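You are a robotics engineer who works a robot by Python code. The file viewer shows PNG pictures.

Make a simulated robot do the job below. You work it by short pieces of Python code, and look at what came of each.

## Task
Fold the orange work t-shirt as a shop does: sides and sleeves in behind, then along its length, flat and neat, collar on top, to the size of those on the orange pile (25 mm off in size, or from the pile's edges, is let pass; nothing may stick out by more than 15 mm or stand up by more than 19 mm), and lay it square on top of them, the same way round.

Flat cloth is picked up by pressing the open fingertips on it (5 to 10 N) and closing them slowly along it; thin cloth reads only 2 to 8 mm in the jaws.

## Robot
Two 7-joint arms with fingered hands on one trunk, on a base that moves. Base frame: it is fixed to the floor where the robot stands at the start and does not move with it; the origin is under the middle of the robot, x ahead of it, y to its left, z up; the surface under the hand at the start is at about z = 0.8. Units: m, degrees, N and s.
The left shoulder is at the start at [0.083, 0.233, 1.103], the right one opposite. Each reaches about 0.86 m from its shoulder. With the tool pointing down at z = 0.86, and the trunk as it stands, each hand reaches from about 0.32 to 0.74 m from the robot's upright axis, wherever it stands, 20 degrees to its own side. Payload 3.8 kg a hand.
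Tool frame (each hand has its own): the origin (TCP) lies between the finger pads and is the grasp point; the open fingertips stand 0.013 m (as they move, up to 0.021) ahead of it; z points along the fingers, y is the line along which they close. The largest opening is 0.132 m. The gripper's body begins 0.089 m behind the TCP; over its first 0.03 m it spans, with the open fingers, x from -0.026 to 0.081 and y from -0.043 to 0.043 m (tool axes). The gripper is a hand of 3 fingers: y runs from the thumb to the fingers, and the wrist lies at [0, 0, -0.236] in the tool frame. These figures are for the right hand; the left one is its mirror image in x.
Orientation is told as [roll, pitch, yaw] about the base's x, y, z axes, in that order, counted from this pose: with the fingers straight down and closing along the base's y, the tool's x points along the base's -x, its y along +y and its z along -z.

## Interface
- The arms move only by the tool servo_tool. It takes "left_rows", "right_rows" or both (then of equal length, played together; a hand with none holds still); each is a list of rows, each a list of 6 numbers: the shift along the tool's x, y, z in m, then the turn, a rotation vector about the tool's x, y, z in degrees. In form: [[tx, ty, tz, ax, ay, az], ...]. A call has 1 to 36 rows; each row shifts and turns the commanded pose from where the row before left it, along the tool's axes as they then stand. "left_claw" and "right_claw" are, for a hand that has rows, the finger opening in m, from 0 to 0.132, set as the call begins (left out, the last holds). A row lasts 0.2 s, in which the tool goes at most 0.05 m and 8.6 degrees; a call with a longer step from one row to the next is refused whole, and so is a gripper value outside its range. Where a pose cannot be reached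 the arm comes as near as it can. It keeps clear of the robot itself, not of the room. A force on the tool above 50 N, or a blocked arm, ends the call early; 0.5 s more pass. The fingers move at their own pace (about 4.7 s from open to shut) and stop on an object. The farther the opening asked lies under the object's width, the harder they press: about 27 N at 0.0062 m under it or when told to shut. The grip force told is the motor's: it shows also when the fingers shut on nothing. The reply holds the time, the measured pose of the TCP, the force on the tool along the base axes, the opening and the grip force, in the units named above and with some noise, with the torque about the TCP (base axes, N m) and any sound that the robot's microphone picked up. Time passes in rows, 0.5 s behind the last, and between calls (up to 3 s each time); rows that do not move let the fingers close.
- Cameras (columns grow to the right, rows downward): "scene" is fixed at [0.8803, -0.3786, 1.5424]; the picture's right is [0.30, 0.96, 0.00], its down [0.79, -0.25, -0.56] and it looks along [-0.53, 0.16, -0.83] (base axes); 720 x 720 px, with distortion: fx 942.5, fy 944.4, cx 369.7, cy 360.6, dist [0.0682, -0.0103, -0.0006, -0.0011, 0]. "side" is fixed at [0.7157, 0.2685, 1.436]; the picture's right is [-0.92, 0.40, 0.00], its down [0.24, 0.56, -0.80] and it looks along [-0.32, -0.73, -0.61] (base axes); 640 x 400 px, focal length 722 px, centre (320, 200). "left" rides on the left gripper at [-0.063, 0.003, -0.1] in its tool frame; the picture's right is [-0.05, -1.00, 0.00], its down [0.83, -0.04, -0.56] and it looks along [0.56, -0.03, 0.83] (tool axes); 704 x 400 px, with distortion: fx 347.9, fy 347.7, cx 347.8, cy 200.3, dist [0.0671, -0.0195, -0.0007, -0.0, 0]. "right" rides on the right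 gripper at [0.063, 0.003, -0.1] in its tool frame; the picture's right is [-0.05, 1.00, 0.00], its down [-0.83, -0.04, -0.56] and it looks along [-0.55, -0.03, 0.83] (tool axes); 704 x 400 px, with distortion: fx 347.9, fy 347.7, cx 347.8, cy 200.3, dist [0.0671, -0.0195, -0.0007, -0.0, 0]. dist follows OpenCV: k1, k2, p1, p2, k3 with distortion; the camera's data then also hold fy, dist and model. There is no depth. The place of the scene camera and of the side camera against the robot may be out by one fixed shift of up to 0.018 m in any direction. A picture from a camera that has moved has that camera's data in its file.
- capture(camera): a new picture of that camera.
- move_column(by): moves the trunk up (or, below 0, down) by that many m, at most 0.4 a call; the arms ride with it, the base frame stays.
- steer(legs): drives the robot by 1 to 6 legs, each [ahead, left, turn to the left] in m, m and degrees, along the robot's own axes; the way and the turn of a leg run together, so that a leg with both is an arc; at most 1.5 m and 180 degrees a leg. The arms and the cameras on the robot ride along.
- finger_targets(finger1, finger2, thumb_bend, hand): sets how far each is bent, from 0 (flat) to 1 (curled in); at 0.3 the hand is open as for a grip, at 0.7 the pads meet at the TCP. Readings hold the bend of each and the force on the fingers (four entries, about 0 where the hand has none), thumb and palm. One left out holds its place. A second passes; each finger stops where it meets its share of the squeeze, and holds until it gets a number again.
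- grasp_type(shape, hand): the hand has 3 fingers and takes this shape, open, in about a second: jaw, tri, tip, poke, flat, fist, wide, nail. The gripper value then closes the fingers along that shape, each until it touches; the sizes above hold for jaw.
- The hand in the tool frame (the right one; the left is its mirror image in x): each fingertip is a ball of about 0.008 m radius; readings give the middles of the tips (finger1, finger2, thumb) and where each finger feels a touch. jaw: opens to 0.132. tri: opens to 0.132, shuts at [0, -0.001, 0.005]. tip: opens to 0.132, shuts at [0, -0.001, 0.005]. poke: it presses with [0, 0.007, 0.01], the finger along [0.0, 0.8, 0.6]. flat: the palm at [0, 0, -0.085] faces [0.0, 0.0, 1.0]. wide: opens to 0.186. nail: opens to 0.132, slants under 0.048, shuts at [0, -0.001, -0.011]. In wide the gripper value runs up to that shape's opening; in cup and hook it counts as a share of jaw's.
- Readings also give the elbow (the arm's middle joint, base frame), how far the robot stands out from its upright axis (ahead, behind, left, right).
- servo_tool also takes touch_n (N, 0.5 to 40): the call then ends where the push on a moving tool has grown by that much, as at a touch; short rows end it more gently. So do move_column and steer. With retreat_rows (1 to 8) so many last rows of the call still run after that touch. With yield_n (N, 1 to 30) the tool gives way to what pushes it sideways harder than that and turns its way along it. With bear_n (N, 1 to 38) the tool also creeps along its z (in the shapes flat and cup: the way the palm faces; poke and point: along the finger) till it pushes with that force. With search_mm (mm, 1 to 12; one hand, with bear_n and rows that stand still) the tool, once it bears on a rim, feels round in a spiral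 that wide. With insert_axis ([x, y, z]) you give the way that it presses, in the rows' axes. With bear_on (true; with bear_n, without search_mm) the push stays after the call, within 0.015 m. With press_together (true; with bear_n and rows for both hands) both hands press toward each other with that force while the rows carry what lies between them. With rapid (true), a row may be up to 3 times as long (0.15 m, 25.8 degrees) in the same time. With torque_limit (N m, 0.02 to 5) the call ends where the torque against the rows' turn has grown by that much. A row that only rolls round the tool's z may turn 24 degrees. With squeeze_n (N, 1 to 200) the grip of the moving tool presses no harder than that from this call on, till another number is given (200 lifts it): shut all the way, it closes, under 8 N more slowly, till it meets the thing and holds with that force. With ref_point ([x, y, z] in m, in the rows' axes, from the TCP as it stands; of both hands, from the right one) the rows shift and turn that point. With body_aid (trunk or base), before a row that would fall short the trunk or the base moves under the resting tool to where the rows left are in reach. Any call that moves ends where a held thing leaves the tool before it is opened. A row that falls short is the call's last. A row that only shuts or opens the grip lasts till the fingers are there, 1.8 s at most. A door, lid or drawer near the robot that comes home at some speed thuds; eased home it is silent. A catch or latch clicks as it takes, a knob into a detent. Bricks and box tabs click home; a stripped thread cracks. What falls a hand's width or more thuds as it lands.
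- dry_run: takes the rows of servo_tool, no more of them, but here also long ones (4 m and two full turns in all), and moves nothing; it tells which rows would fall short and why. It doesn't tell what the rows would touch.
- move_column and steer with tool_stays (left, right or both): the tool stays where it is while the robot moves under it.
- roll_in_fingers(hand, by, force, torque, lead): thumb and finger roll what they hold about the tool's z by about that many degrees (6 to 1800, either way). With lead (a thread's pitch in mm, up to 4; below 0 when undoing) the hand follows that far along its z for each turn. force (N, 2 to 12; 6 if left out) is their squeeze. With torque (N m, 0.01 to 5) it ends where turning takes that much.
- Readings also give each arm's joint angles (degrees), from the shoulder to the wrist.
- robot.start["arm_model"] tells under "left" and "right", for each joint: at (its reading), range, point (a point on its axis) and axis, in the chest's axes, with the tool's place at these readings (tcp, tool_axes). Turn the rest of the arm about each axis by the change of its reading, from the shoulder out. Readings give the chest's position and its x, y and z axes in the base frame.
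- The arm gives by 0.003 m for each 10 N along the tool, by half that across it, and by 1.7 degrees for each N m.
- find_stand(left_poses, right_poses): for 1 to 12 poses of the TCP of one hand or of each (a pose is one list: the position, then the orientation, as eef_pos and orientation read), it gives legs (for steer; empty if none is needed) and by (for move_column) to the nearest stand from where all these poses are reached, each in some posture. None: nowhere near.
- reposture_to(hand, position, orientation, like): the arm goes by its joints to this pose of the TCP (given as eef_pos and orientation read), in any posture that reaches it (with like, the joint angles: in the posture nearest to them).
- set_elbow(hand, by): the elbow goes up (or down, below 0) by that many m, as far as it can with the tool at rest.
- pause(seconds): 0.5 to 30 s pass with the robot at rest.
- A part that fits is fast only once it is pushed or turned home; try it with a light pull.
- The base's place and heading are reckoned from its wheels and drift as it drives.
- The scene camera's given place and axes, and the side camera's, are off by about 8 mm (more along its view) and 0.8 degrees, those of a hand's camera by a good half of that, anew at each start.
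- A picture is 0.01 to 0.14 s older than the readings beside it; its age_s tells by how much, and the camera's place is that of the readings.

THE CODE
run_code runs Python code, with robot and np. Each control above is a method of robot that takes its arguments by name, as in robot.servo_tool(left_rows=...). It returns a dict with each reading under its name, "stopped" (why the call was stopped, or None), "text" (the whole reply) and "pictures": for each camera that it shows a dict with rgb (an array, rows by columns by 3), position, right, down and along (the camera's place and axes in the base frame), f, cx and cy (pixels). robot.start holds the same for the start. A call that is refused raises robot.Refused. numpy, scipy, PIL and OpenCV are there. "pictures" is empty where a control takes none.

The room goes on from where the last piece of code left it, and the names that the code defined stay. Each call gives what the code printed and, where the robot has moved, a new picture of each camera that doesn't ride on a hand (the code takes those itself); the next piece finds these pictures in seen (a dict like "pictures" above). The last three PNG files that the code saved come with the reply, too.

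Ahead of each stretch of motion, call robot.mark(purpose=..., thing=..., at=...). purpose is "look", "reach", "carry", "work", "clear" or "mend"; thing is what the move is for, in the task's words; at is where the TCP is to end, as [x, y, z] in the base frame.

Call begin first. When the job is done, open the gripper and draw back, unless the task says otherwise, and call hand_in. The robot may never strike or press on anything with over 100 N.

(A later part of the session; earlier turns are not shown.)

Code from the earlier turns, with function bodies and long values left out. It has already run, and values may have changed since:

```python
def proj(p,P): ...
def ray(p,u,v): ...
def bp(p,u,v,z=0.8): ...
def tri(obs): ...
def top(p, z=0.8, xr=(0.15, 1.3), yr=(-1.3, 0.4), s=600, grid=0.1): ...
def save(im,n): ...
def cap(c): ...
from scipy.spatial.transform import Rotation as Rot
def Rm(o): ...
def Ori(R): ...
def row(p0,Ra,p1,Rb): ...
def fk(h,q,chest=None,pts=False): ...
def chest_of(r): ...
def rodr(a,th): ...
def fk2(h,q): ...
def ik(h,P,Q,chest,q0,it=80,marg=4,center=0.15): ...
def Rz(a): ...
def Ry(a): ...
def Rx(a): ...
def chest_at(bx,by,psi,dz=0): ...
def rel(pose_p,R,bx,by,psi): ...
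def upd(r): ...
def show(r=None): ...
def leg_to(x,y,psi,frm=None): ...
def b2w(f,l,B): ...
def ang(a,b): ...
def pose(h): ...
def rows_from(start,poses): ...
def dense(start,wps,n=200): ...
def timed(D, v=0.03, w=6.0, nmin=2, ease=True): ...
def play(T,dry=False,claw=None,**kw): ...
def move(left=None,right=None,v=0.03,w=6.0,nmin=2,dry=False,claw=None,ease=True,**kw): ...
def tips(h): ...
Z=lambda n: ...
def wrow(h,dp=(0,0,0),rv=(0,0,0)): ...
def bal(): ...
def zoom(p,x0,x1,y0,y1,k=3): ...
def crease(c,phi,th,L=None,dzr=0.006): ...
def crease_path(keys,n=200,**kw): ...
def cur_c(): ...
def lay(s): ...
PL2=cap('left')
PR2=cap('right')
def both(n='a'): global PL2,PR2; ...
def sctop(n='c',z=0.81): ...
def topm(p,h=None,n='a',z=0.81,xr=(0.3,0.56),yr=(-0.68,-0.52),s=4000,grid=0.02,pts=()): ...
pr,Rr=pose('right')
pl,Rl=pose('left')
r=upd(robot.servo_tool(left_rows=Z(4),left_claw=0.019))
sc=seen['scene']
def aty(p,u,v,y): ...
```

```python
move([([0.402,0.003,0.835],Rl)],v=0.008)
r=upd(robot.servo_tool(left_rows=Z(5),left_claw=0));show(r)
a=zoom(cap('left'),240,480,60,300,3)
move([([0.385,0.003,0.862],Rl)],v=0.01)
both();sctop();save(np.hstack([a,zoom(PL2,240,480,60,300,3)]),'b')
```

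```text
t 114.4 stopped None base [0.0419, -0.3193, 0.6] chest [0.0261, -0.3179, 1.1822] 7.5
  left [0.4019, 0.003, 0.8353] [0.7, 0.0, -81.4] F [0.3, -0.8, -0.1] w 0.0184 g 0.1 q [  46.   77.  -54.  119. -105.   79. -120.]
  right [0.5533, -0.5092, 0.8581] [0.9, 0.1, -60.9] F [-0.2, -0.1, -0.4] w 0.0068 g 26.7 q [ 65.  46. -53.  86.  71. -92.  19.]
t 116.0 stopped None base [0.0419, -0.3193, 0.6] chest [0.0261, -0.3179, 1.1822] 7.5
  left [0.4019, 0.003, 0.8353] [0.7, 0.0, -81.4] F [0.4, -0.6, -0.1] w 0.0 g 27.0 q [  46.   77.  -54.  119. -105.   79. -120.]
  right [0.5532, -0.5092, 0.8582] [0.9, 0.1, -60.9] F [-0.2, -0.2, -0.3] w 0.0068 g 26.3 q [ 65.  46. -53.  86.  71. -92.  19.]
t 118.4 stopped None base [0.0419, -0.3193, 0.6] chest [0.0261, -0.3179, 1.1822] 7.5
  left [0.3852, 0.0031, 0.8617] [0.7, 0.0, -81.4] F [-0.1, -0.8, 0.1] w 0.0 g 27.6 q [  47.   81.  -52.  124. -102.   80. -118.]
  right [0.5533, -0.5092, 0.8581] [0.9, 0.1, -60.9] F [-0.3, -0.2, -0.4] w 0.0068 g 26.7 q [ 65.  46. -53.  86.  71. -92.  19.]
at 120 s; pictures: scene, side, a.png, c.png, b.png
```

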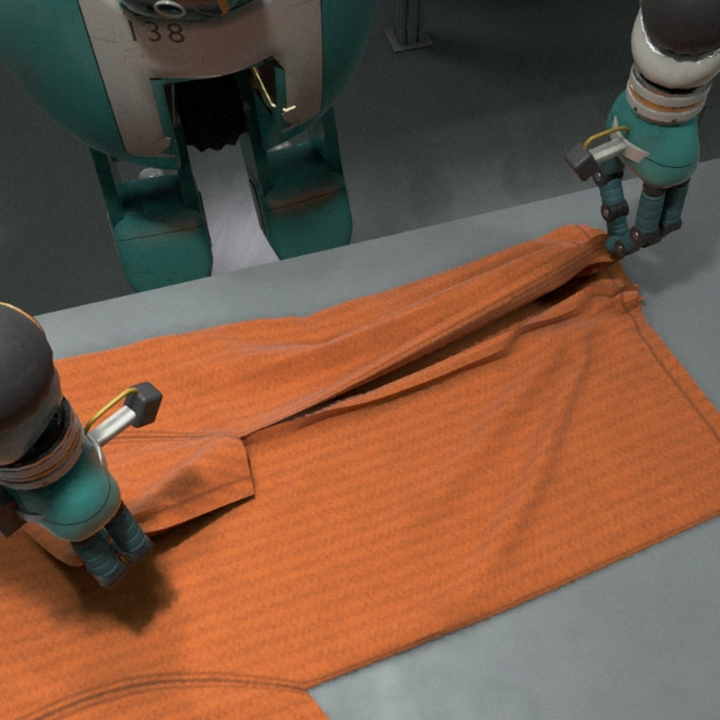

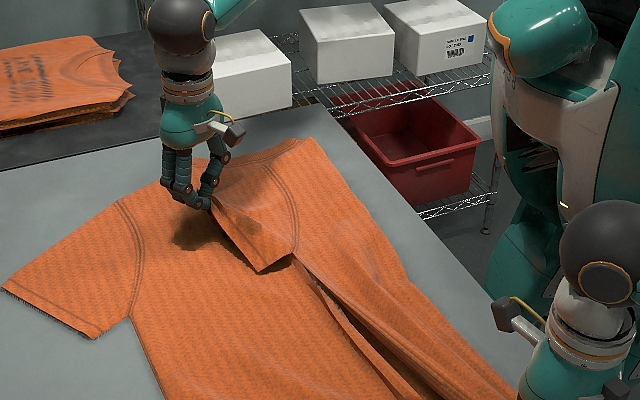

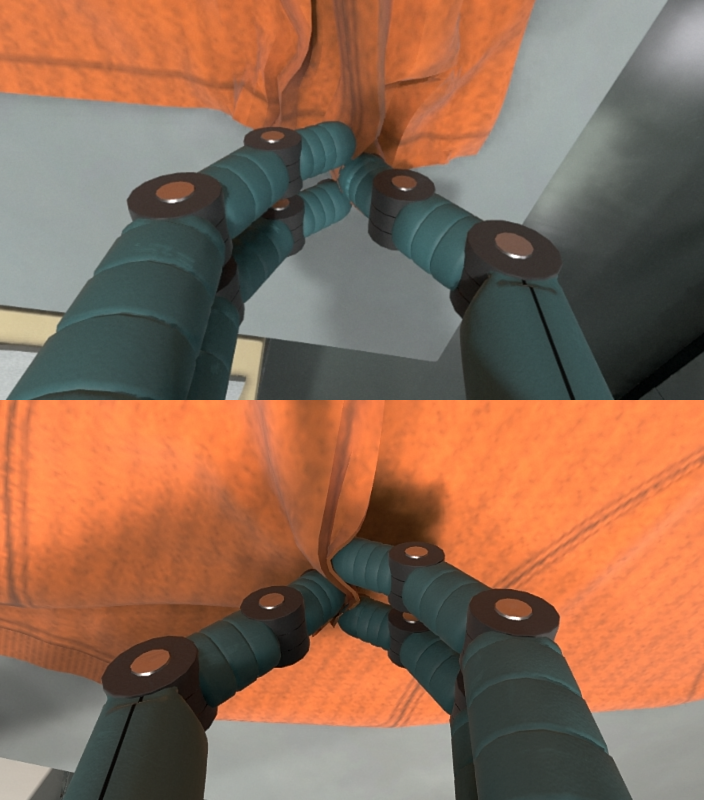

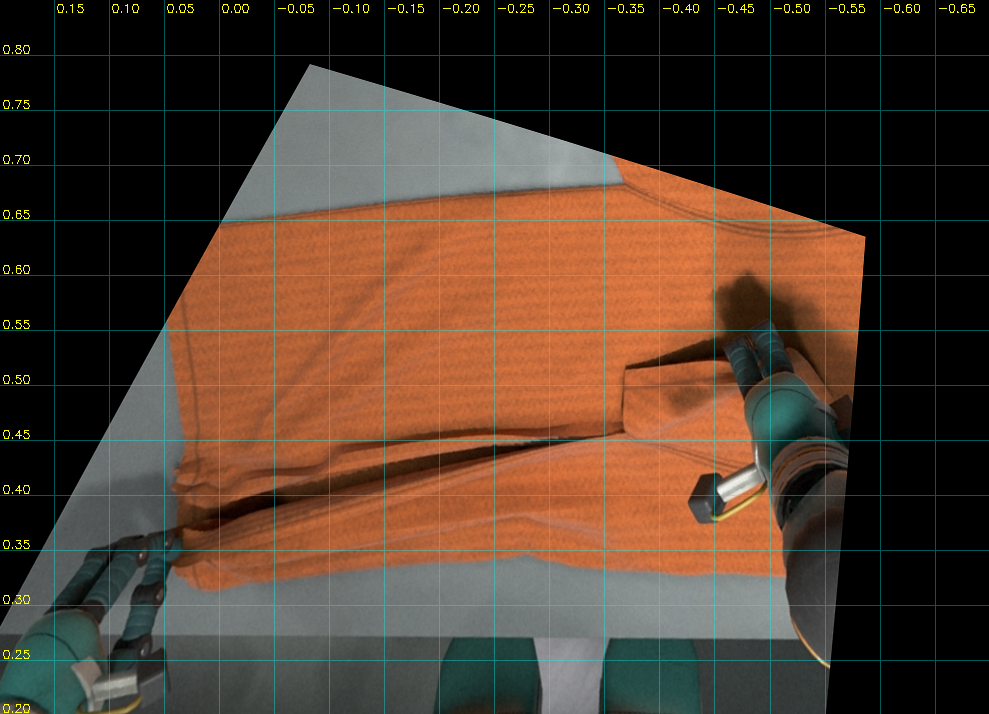

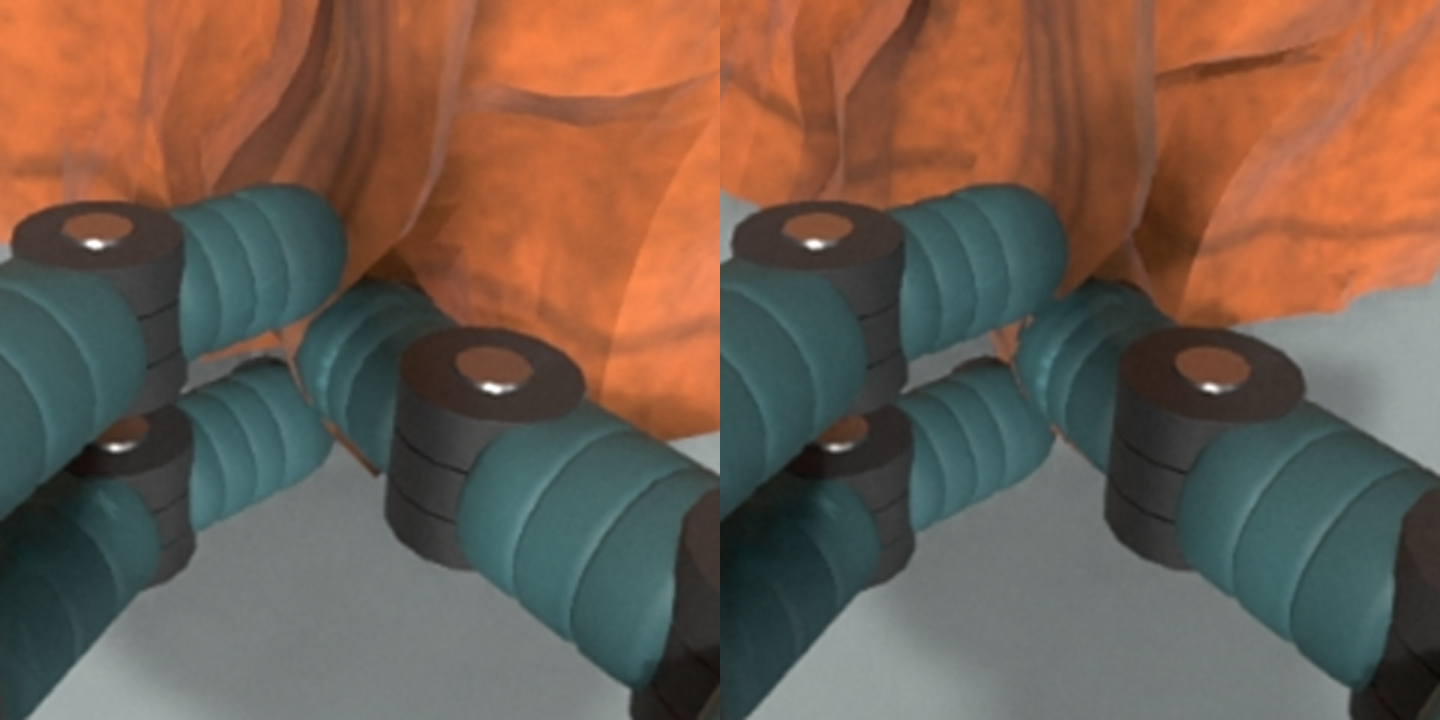

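```python
pl,Rl=pose('left');pr,Rr=pose('right');RL1,RR1=Rl.copy(),Rr.copy()
wl=[([0.362,0.002,0.90],Ry(5)@RL1),([0.335,0.0,0.935],Ry(10)@RL1),([0.305,-0.002,0.952],Ry(14)@RL1),([0.268,-0.004,0.922],Ry(18)@RL1)]
wr=[([0.50,-0.510,0.945],Ry(4)@RR1),([0.425,-0.514,1.015],Ry(6)@RR1),([0.345,-0.52,1.045],Ry(8)@RR1),([0.298,-0.524,1.025],Ry(10)@RR1)]
T=timed({'left':dense(pose('left'),wl),'right':dense(pose('right'),wr)},v=0.022,w=5)
r=play(T,dry=True)
if 'every row' in r['text']:
    robot.mark(purpose='mend',thing='orange work t-shirt, raise the first side and fold it anew',at=[0.298,-0.524,1.025])
    play(T);both();sctop()
```

```text
18 rows: every row is in reach []
t 125.2 stopped None base [0.042, -0.3193, 0.6] chest [0.0267, -0.3178, 1.1818] 7.7
  left [0.267, -0.0046, 0.9217] [-16.8, 2.7, -81.5] F [0.2, -0.4, 0.0] w 0.0 g 27.5 q [  48.   90.  -48.  136.  -80.   90. -113.]
  right [0.298, -0.5239, 1.0243] [-7.8, 5.0, -61.4] F [-0.5, 0.3, -0.3] w 0.0068 g 26.9 q [ 75.  75. -47. 139. 112. -98.  54.]
at 126 s; pictures: scene, side, a.png, c.png
```

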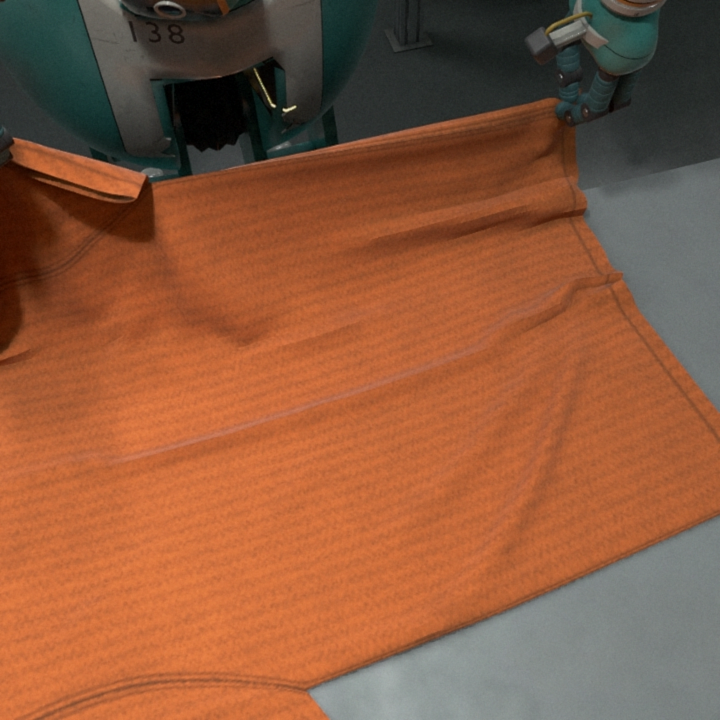

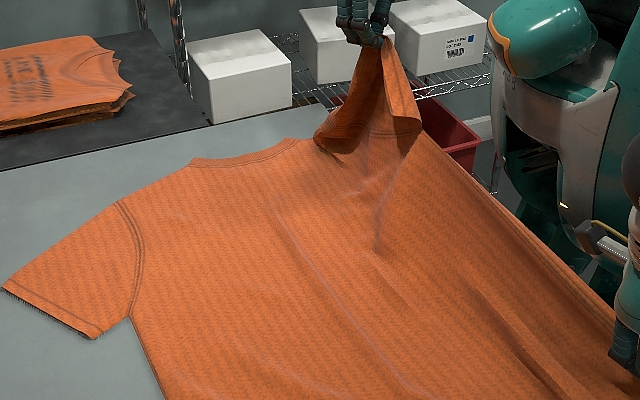

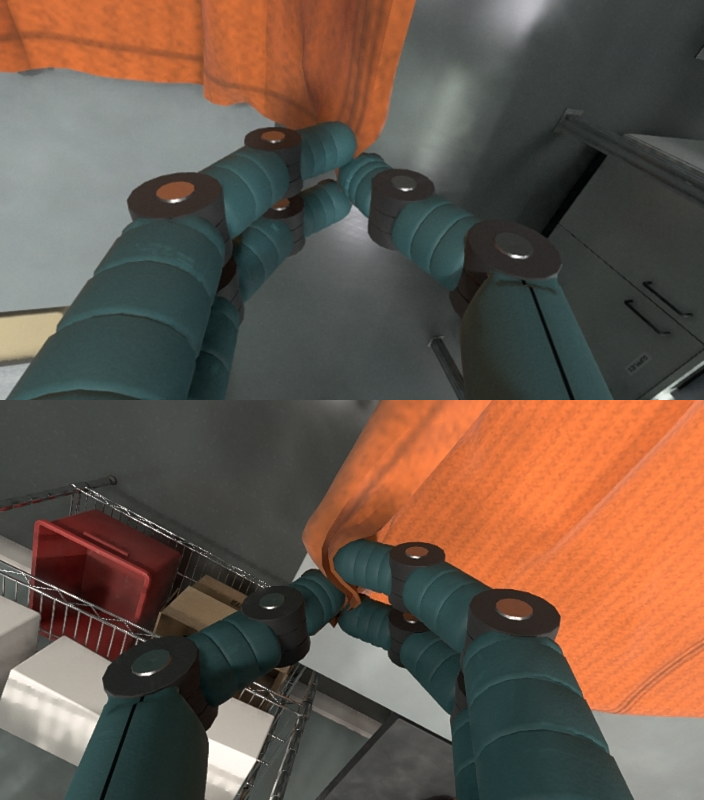

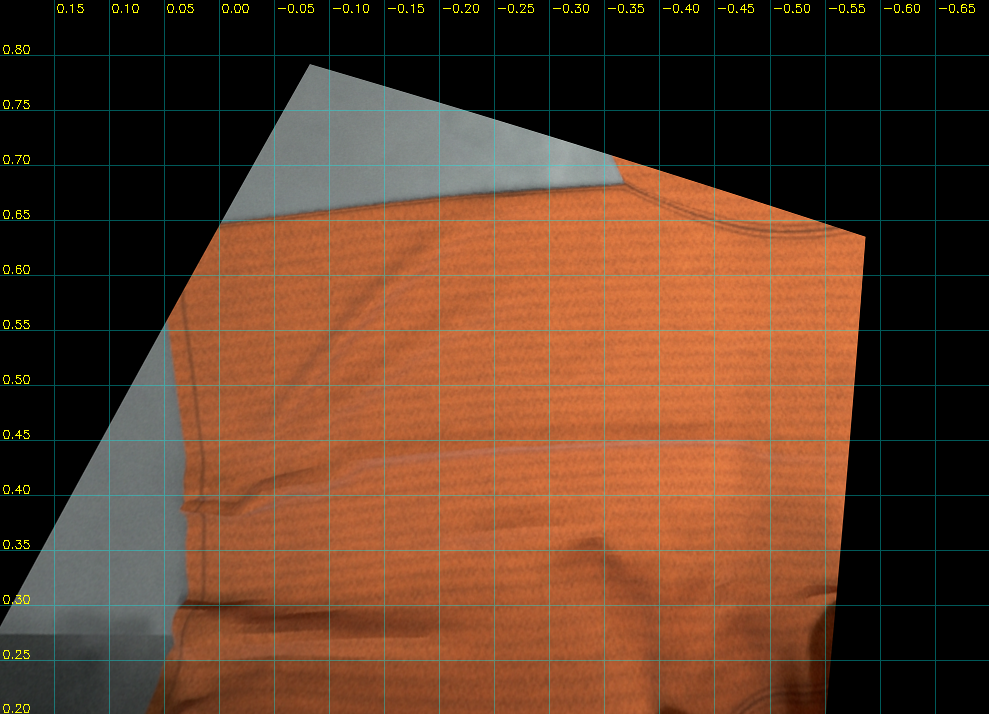

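```python
wl=[([0.238,-0.004,0.932],Ry(27)@RL1),([0.283,-0.004,0.925],Ry(27)@RL1),([0.33,-0.004,0.895],Ry(30)@RL1),([0.362,-0.004,0.852],Ry(32)@RL1)]
wr=[([0.292,-0.524,1.04],Ry(14)@RR1),([0.35,-0.522,1.02],Ry(16)@RR1),([0.43,-0.518,0.975],Ry(20)@RR1),([0.495,-0.515,0.885],Ry(25)@RR1)]
T=timed({'left':dense(pose('left'),wl),'right':dense(pose('right'),wr)},v=0.018,w=4)
r=play(T,dry=True)
if 'every row' in r['text']:
    robot.mark(purpose='work',thing='orange work t-shirt, fold the first side and sleeve in',at=[0.51,-0.515,0.83])
    play(T);both();sctop()
```

```text
20 rows: every row is in reach []
t 130.1 stopped None base [0.042, -0.3193, 0.6] chest [0.0271, -0.3178, 1.1816] 7.8
  left [0.3618, -0.0037, 0.8518] [-31.2, 4.4, -83.0] F [0.0, 0.0, 0.0] w 0.0 g 26.8 q [  55.   66.  -58.   99.  -83.  103. -128.]
  right [0.4952, -0.5148, 0.8851] [-21.1, 11.8, -63.2] F [-0.5, -0.3, -0.4] w 0.0068 g 27.2 q [  76.   46.  -66.   74.   98. -102.   15.]
at 131 s; pictures: scene, side, a.png, c.png
```

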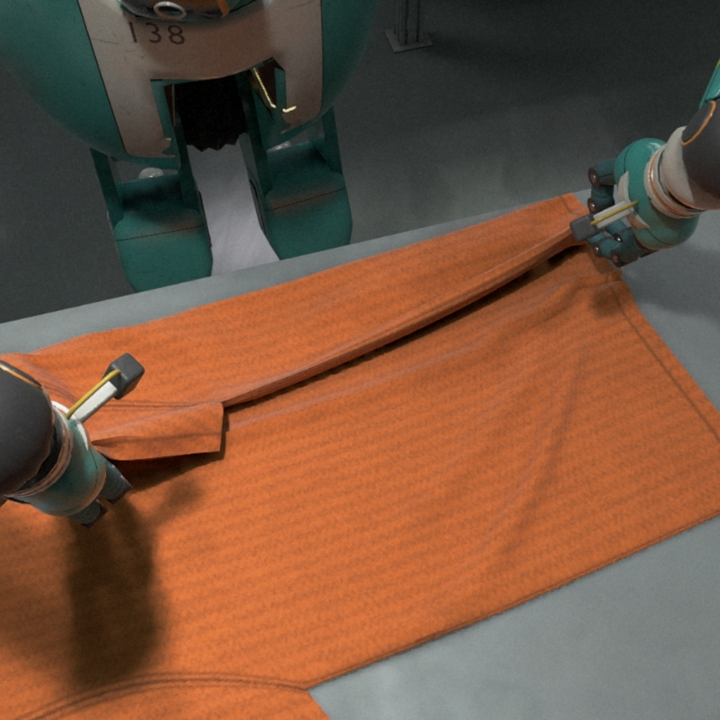

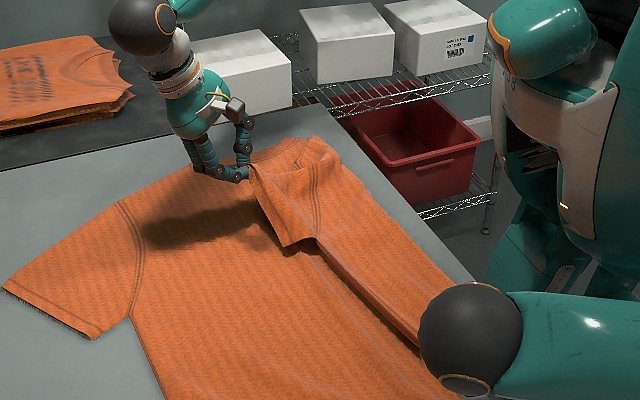

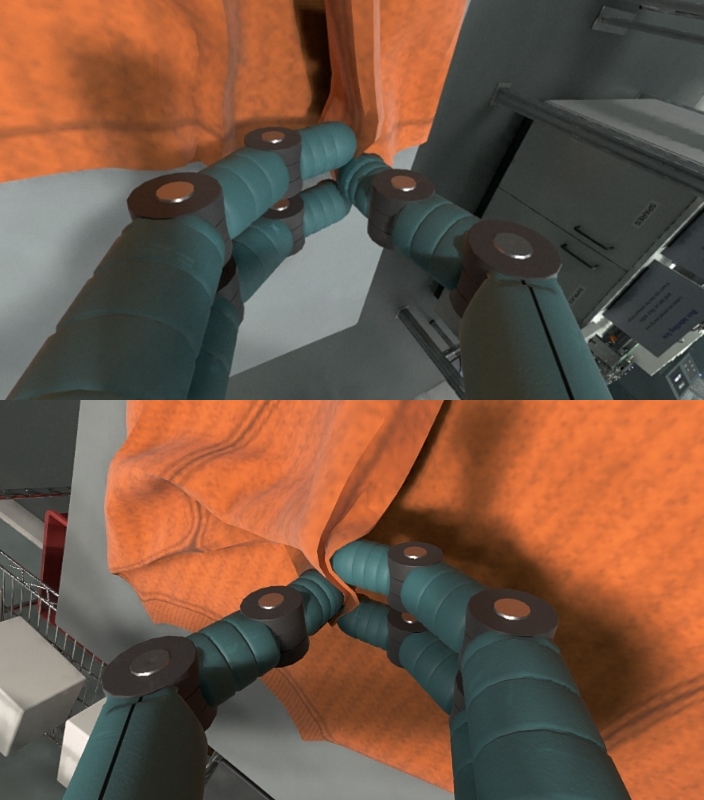

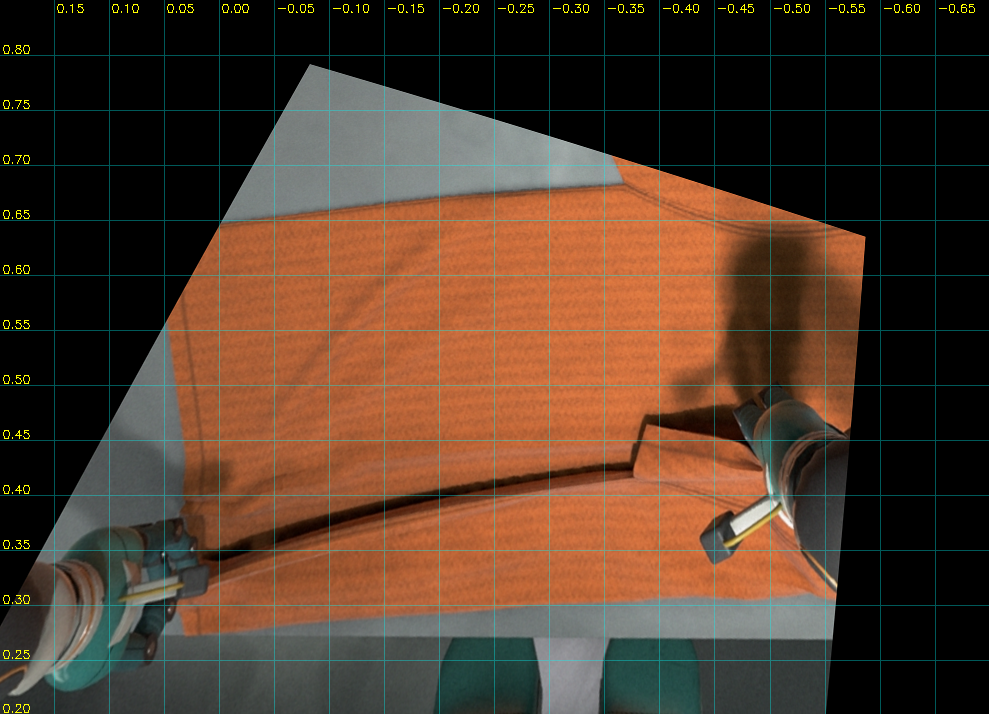

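```python
move([([0.372,-0.003,0.832],Ry(32)@RL1)],[([0.513,-0.508,0.858],Ry(26)@RR1),([0.522,-0.502,0.838],Ry(26)@RR1)],v=0.012)
both();sctop();topm(PR2,'right','b',z=0.812,xr=(0.26,0.66),yr=(-0.72,-0.42),s=2200)
```

```text
t 132.6 stopped None base [0.0419, -0.3193, 0.6] chest [0.027, -0.3178, 1.1816] 7.8
  left [0.3724, -0.0036, 0.8321] [-31.1, 4.4, -82.4] F [0.1, 0.3, 0.1] w 0.0 g 26.8 q [  55.   63.  -59.   94.  -85.  102. -130.]
  right [0.5214, -0.5014, 0.8382] [-22.2, 12.2, -63.4] F [-0.6, -0.2, -0.4] w 0.0068 g 27.1 q [  76.   37.  -68.   58.   94. -100.    7.]
at 134 s; pictures: scene, side, a.png, c.png, b.png
```

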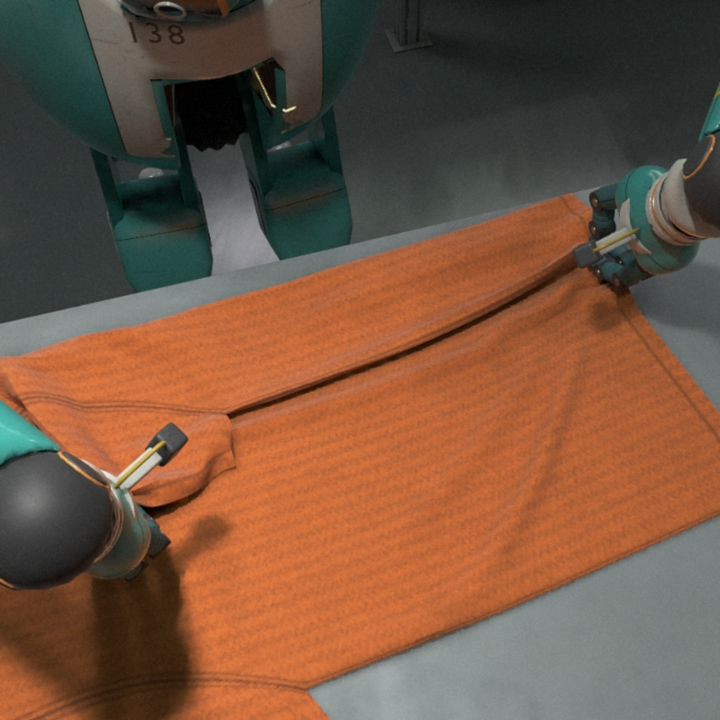

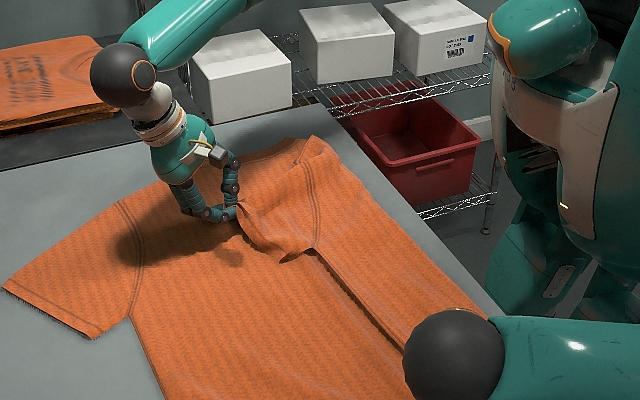

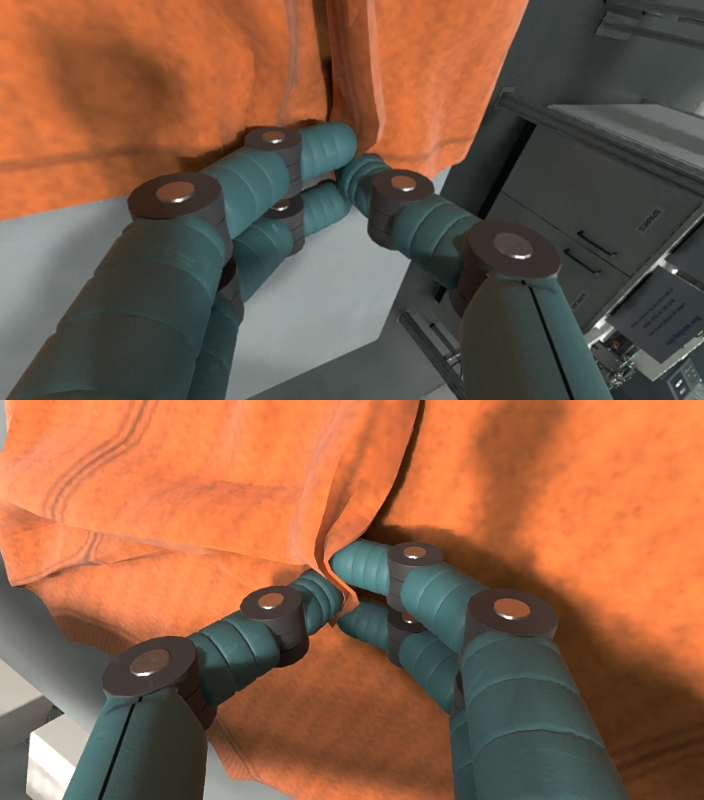

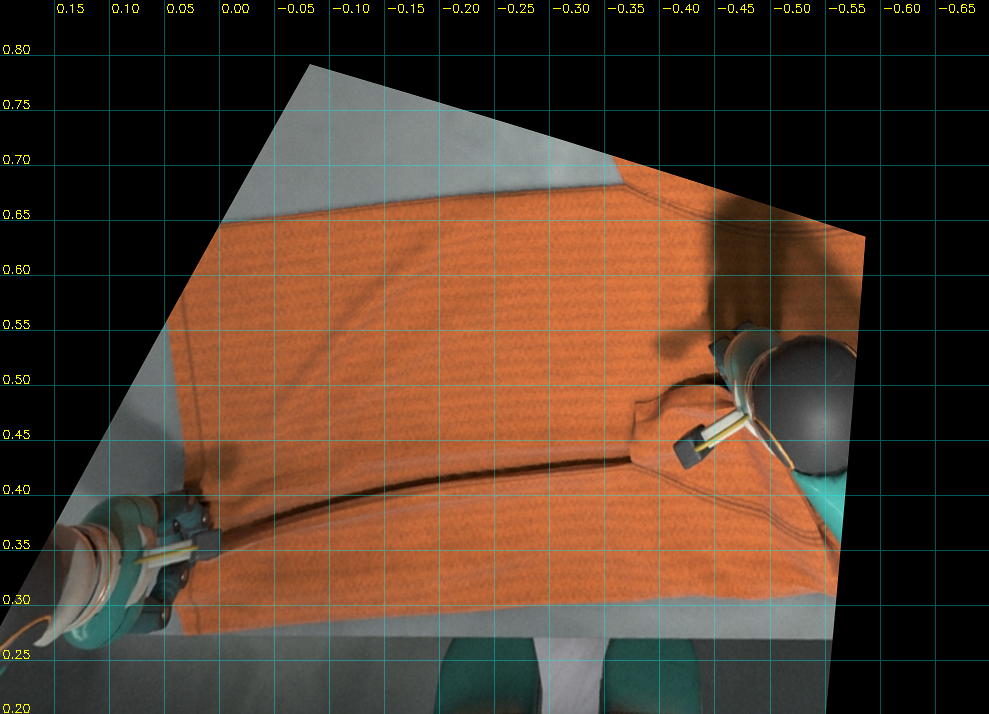

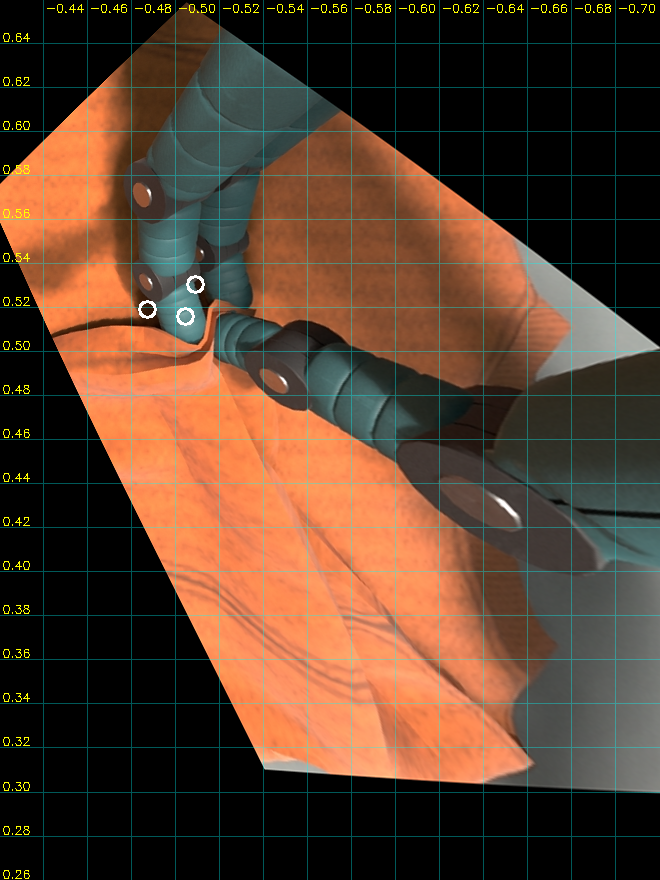

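```python
robot.mark(purpose='mend',thing='orange work t-shirt, shake the pleat out of the folded sleeve',at=[0.535,-0.495,0.835])
move(None,[([0.515,-0.498,0.885],Ry(24)@RR1),([0.475,-0.495,0.95],Ry(20)@RR1)],v=0.02)
a=cap('right')['rgb'];b=cap('side')['rgb']
save(np.vstack([a[:,:640],b]),'c')
```

```text
t 136.3 stopped None base [0.042, -0.3193, 0.6] chest [0.0268, -0.3178, 1.1818] 7.7
  left [0.3725, -0.0037, 0.8323] [-31.1, 4.4, -82.4] F [0.3, -0.1, 0.1] w 0.0 g 26.7 q [  55.   63.  -59.   94.  -85.  102. -130.]
  right [0.4759, -0.4962, 0.9505] [-17.2, 10.1, -62.4] F [-0.6, -0.4, -0.8] w 0.0068 g 27.0 q [  79.   51.  -62.   88.  101. -104.   25.]
at 136 s; pictures: scene, side, c.png
```

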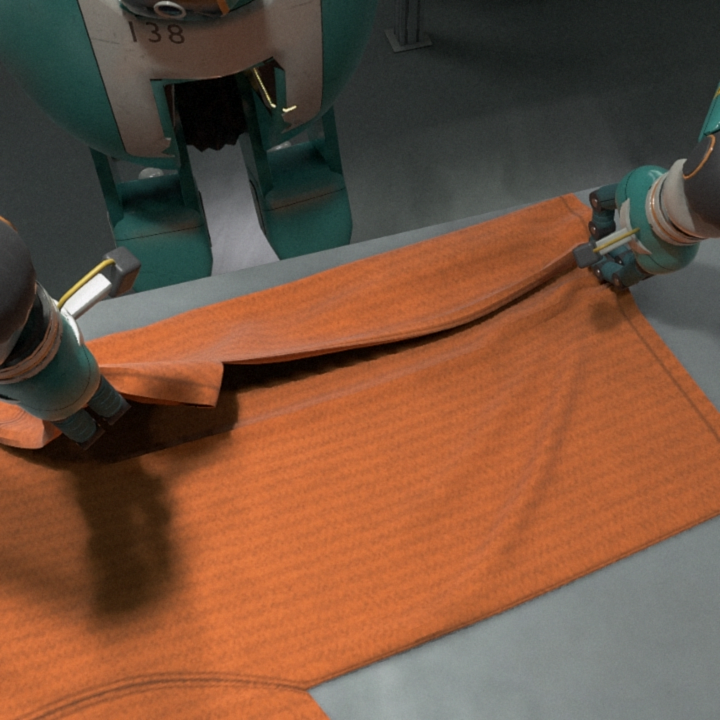

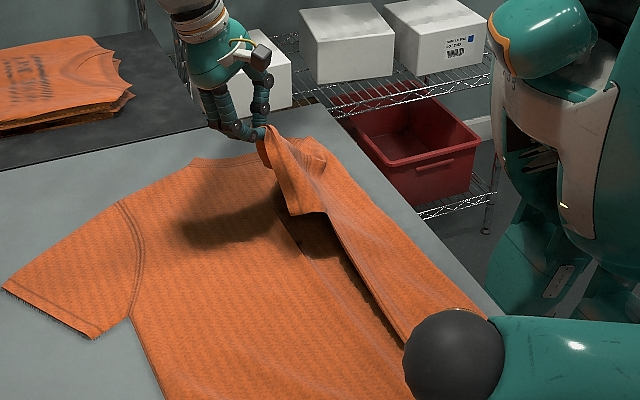

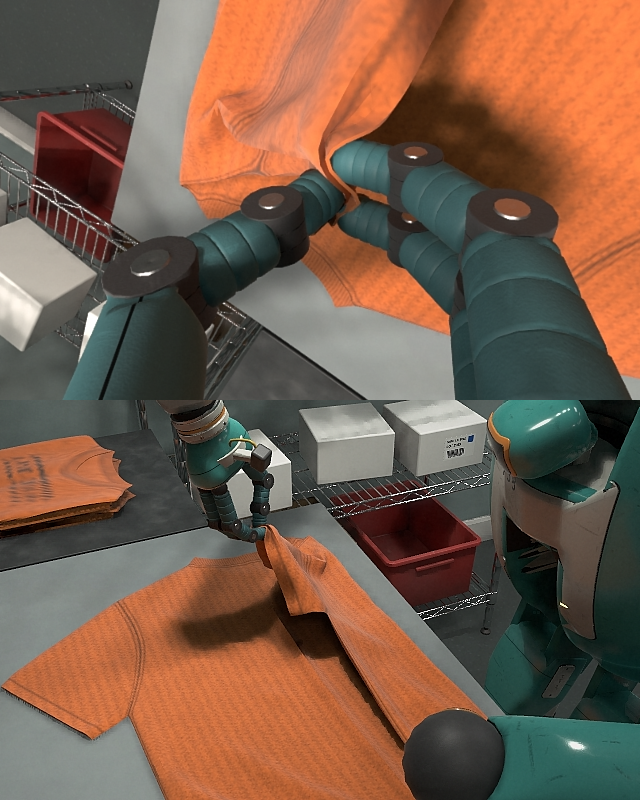

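```python
move(None,[([0.465,-0.468,0.98],Ry(20)@RR1)],v=0.015)
a=cap('right');b=cap('side')
save(np.hstack([zoom(a,120,420,0,300,2),zoom(b,220,420,80,280,3)]),'c')
```

```text
t 137.7 stopped None base [0.0419, -0.3193, 0.6] chest [0.027, -0.3177, 1.1816] 7.7
  left [0.372, -0.0037, 0.8323] [-31.1, 4.4, -82.4] F [-0.3, 0.4, -0.1] w 0.0 g 27.3 q [  55.   63.  -59.   95.  -85.  102. -130.]
  right [0.4646, -0.4671, 0.9803] [-16.6, 9.8, -62.4] F [-0.3, -0.7, -0.6] w 0.0068 g 27.1 q [  85.   51.  -66.   91.  106. -102.   31.]
at 139 s; pictures: scene, side, c.png
```

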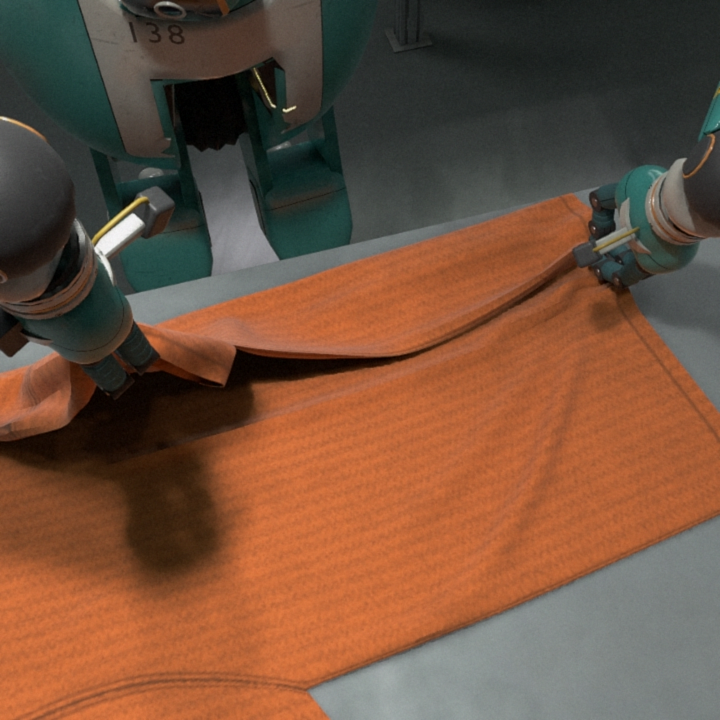

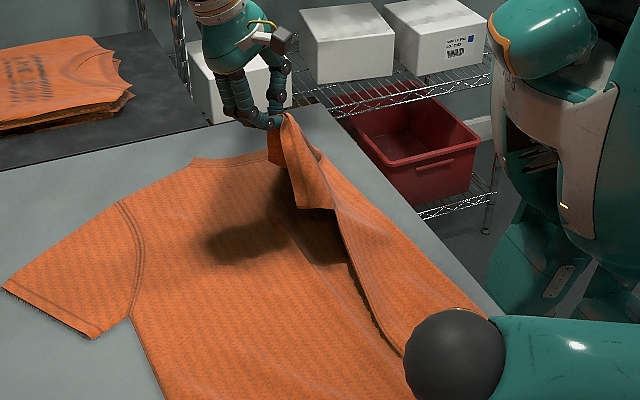

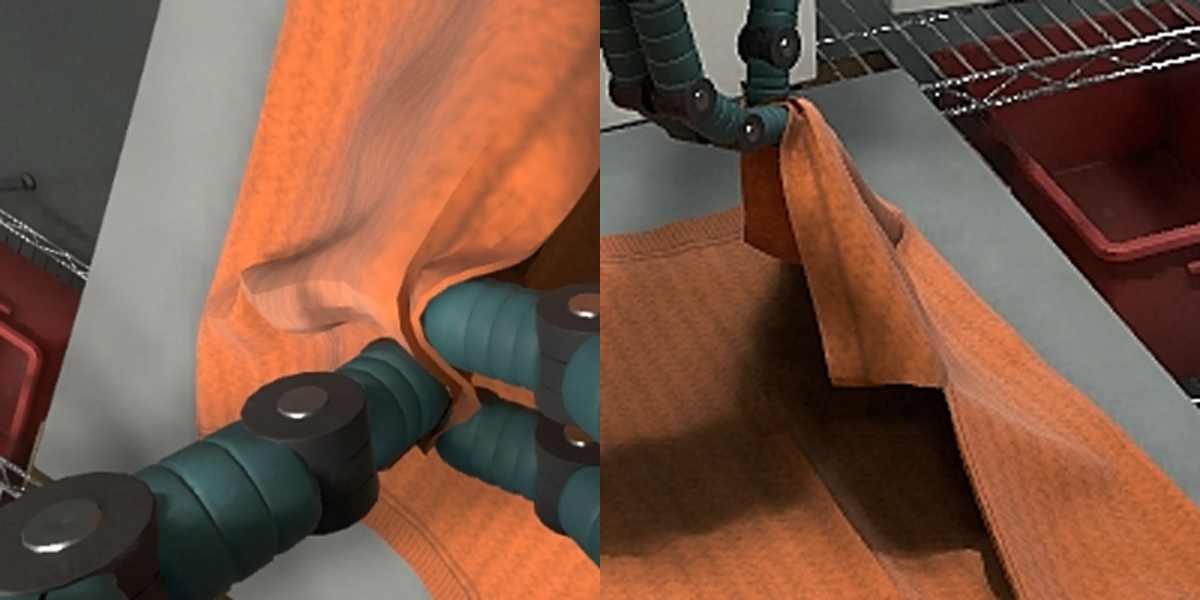

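```python
move(None,[([0.505,-0.48,0.93],Ry(22)@RR1),([0.532,-0.488,0.875],Ry(25)@RR1),([0.537,-0.492,0.836],Ry(26)@RR1)],v=0.018)
both();sctop();topm(PR2,'right','b',z=0.812,xr=(0.26,0.66),yr=(-0.72,-0.42),s=2200)
```

```text
t 141.4 stopped None base [0.042, -0.3193, 0.6] chest [0.027, -0.3178, 1.1816] 7.7
  left [0.372, -0.0037, 0.8324] [-31.1, 4.5, -82.4] F [-0.4, 0.0, -0.1] w 0.0 g 27.2 q [  55.   63.  -59.   95.  -85.  102. -130.]
  right [0.5379, -0.4934, 0.8362] [-21.8, 12.1, -63.4] F [-0.3, -0.4, -0.3] w 0.0068 g 26.4 q [ 78.  33. -72.  50.  96. -99.   4.]
at 142 s; pictures: scene, side, a.png, c.png, b.png
```

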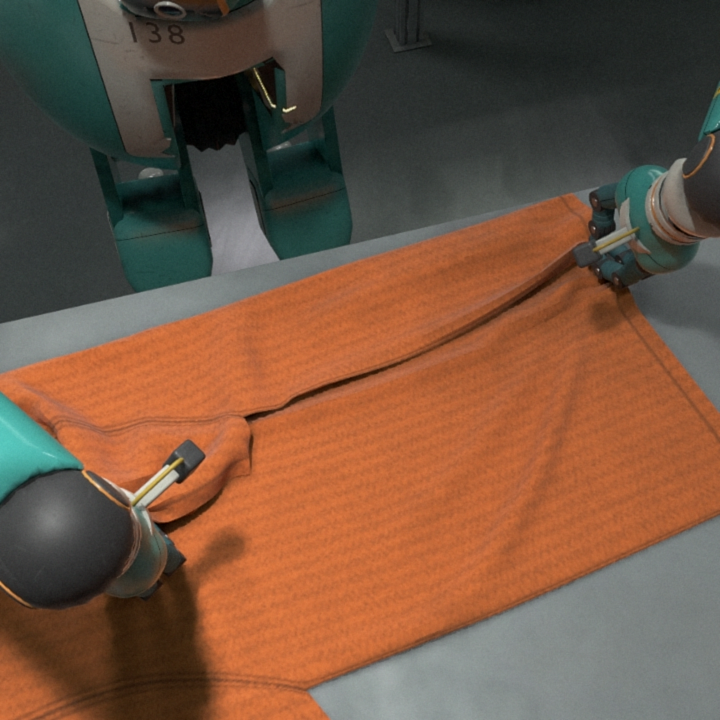

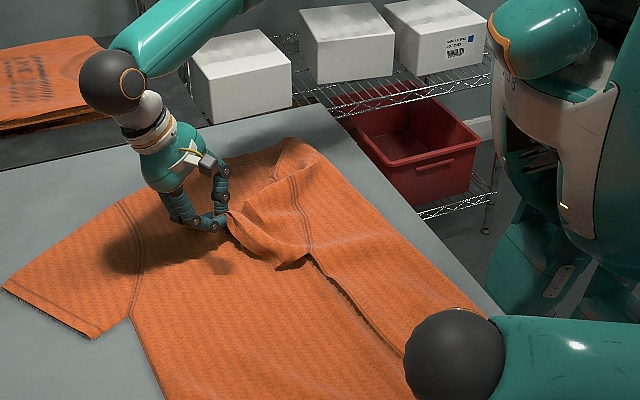

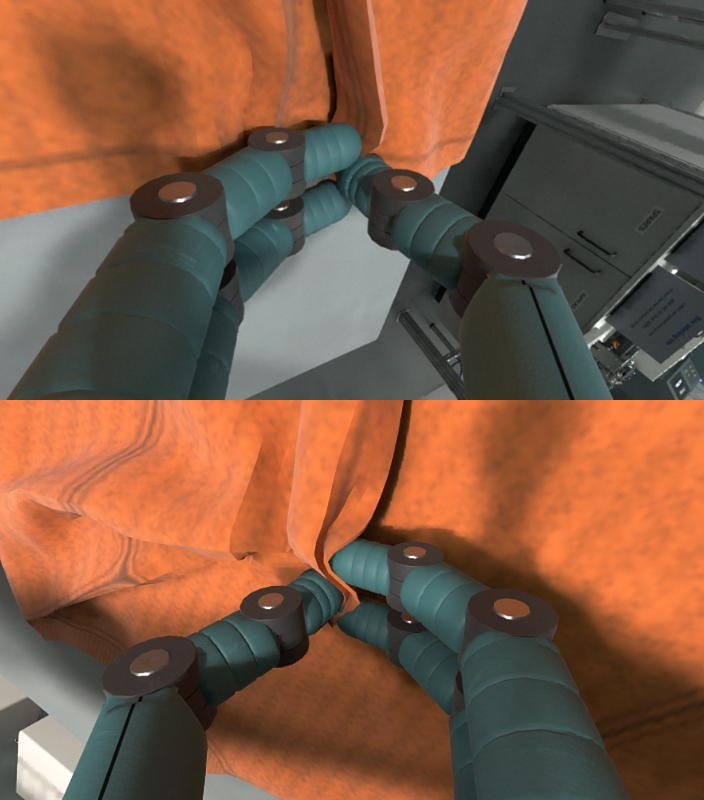

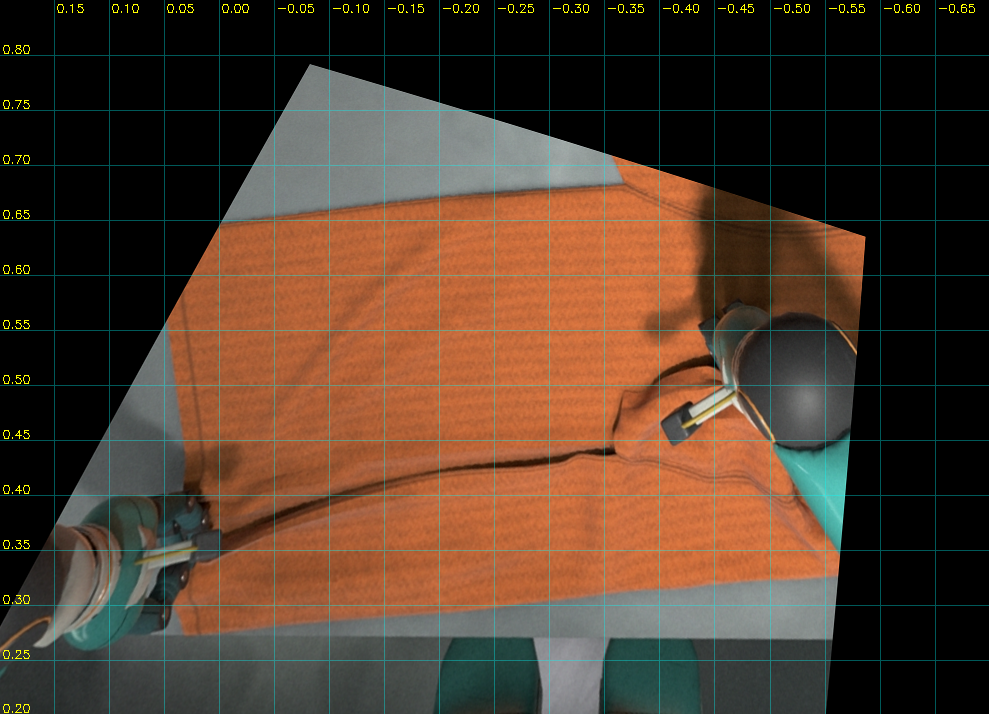

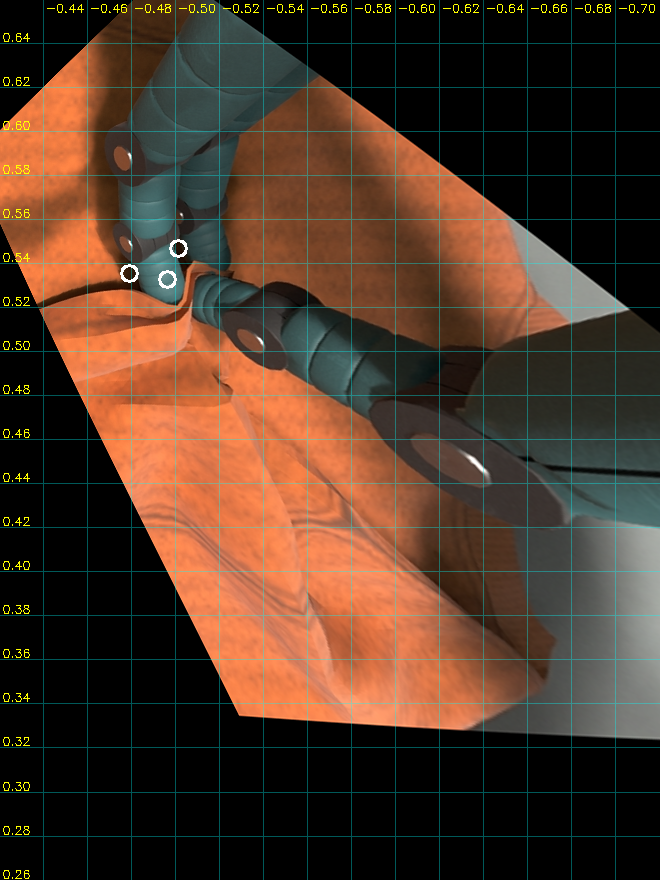

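```python
def cuffR(beta,gam,R=None):
    R=RR1 if R is None else R
    return Ry(-beta)@Rot.from_rotvec(np.radians(gam)*np.array([-np.sin(np.radians(29)),np.cos(np.radians(29)),0])).as_matrix()@R
wl=[([0.35,-0.004,0.88],Ry(28)@RL1),([0.305,-0.004,0.922],Ry(26)@RL1),([0.268,-0.004,0.925],Ry(26)@RL1),([0.245,-0.004,0.915],Ry(28)@RL1)]
for lat in (25,15,8,0):
    wr=[([0.45,-0.505,0.975],cuffR(lat*0.5,lat*0.5)),([0.34,-0.512,1.05],Ry(12)@cuffR(lat,lat)),([0.265,-0.518,1.04],Ry(20)@cuffR(lat,lat)),([0.22,-0.52,1.0],Ry(28)@cuffR(lat,lat))]
    wr[0]=(wr[0][0],Ry(15)@wr[0][1])
    T=timed({'left':dense(pose('left'),wl),'right':dense(pose('right'),wr)},v=0.024,w=5)
    print(lat,end=' ');r=play(T,dry=True)
    if 'every row' in r['text']:
        robot.mark(purpose='mend',thing='orange work t-shirt, open the first side to fold it flat',at=[0.22,-0.52,1.0])
        play(T);both();sctop();save(zoom(cap('side'),240,540,0,240,4),'b');break
```

```text
25 21 rows: every row is in reach []
t 146.3 stopped None base [0.0419, -0.3193, 0.6] chest [0.0272, -0.3181, 1.1813] 7.8
  left [0.2457, -0.0042, 0.9146] [-26.9, 4.2, -82.2] F [-0.2, -0.1, -0.6] w 0.0 g 27.3 q [  48.   86.  -50.  132.  -76.   95. -114.]
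  right [0.2204, -0.519, 1.001] [-26.9, 1.4, -61.1] F [0.0, -0.3, -0.8] w 0.0065 g 27.1 q [ 88.  67. -70. 142. 120. -96.  66.]
at 149 s; pictures: scene, side, a.png, c.png, b.png
```

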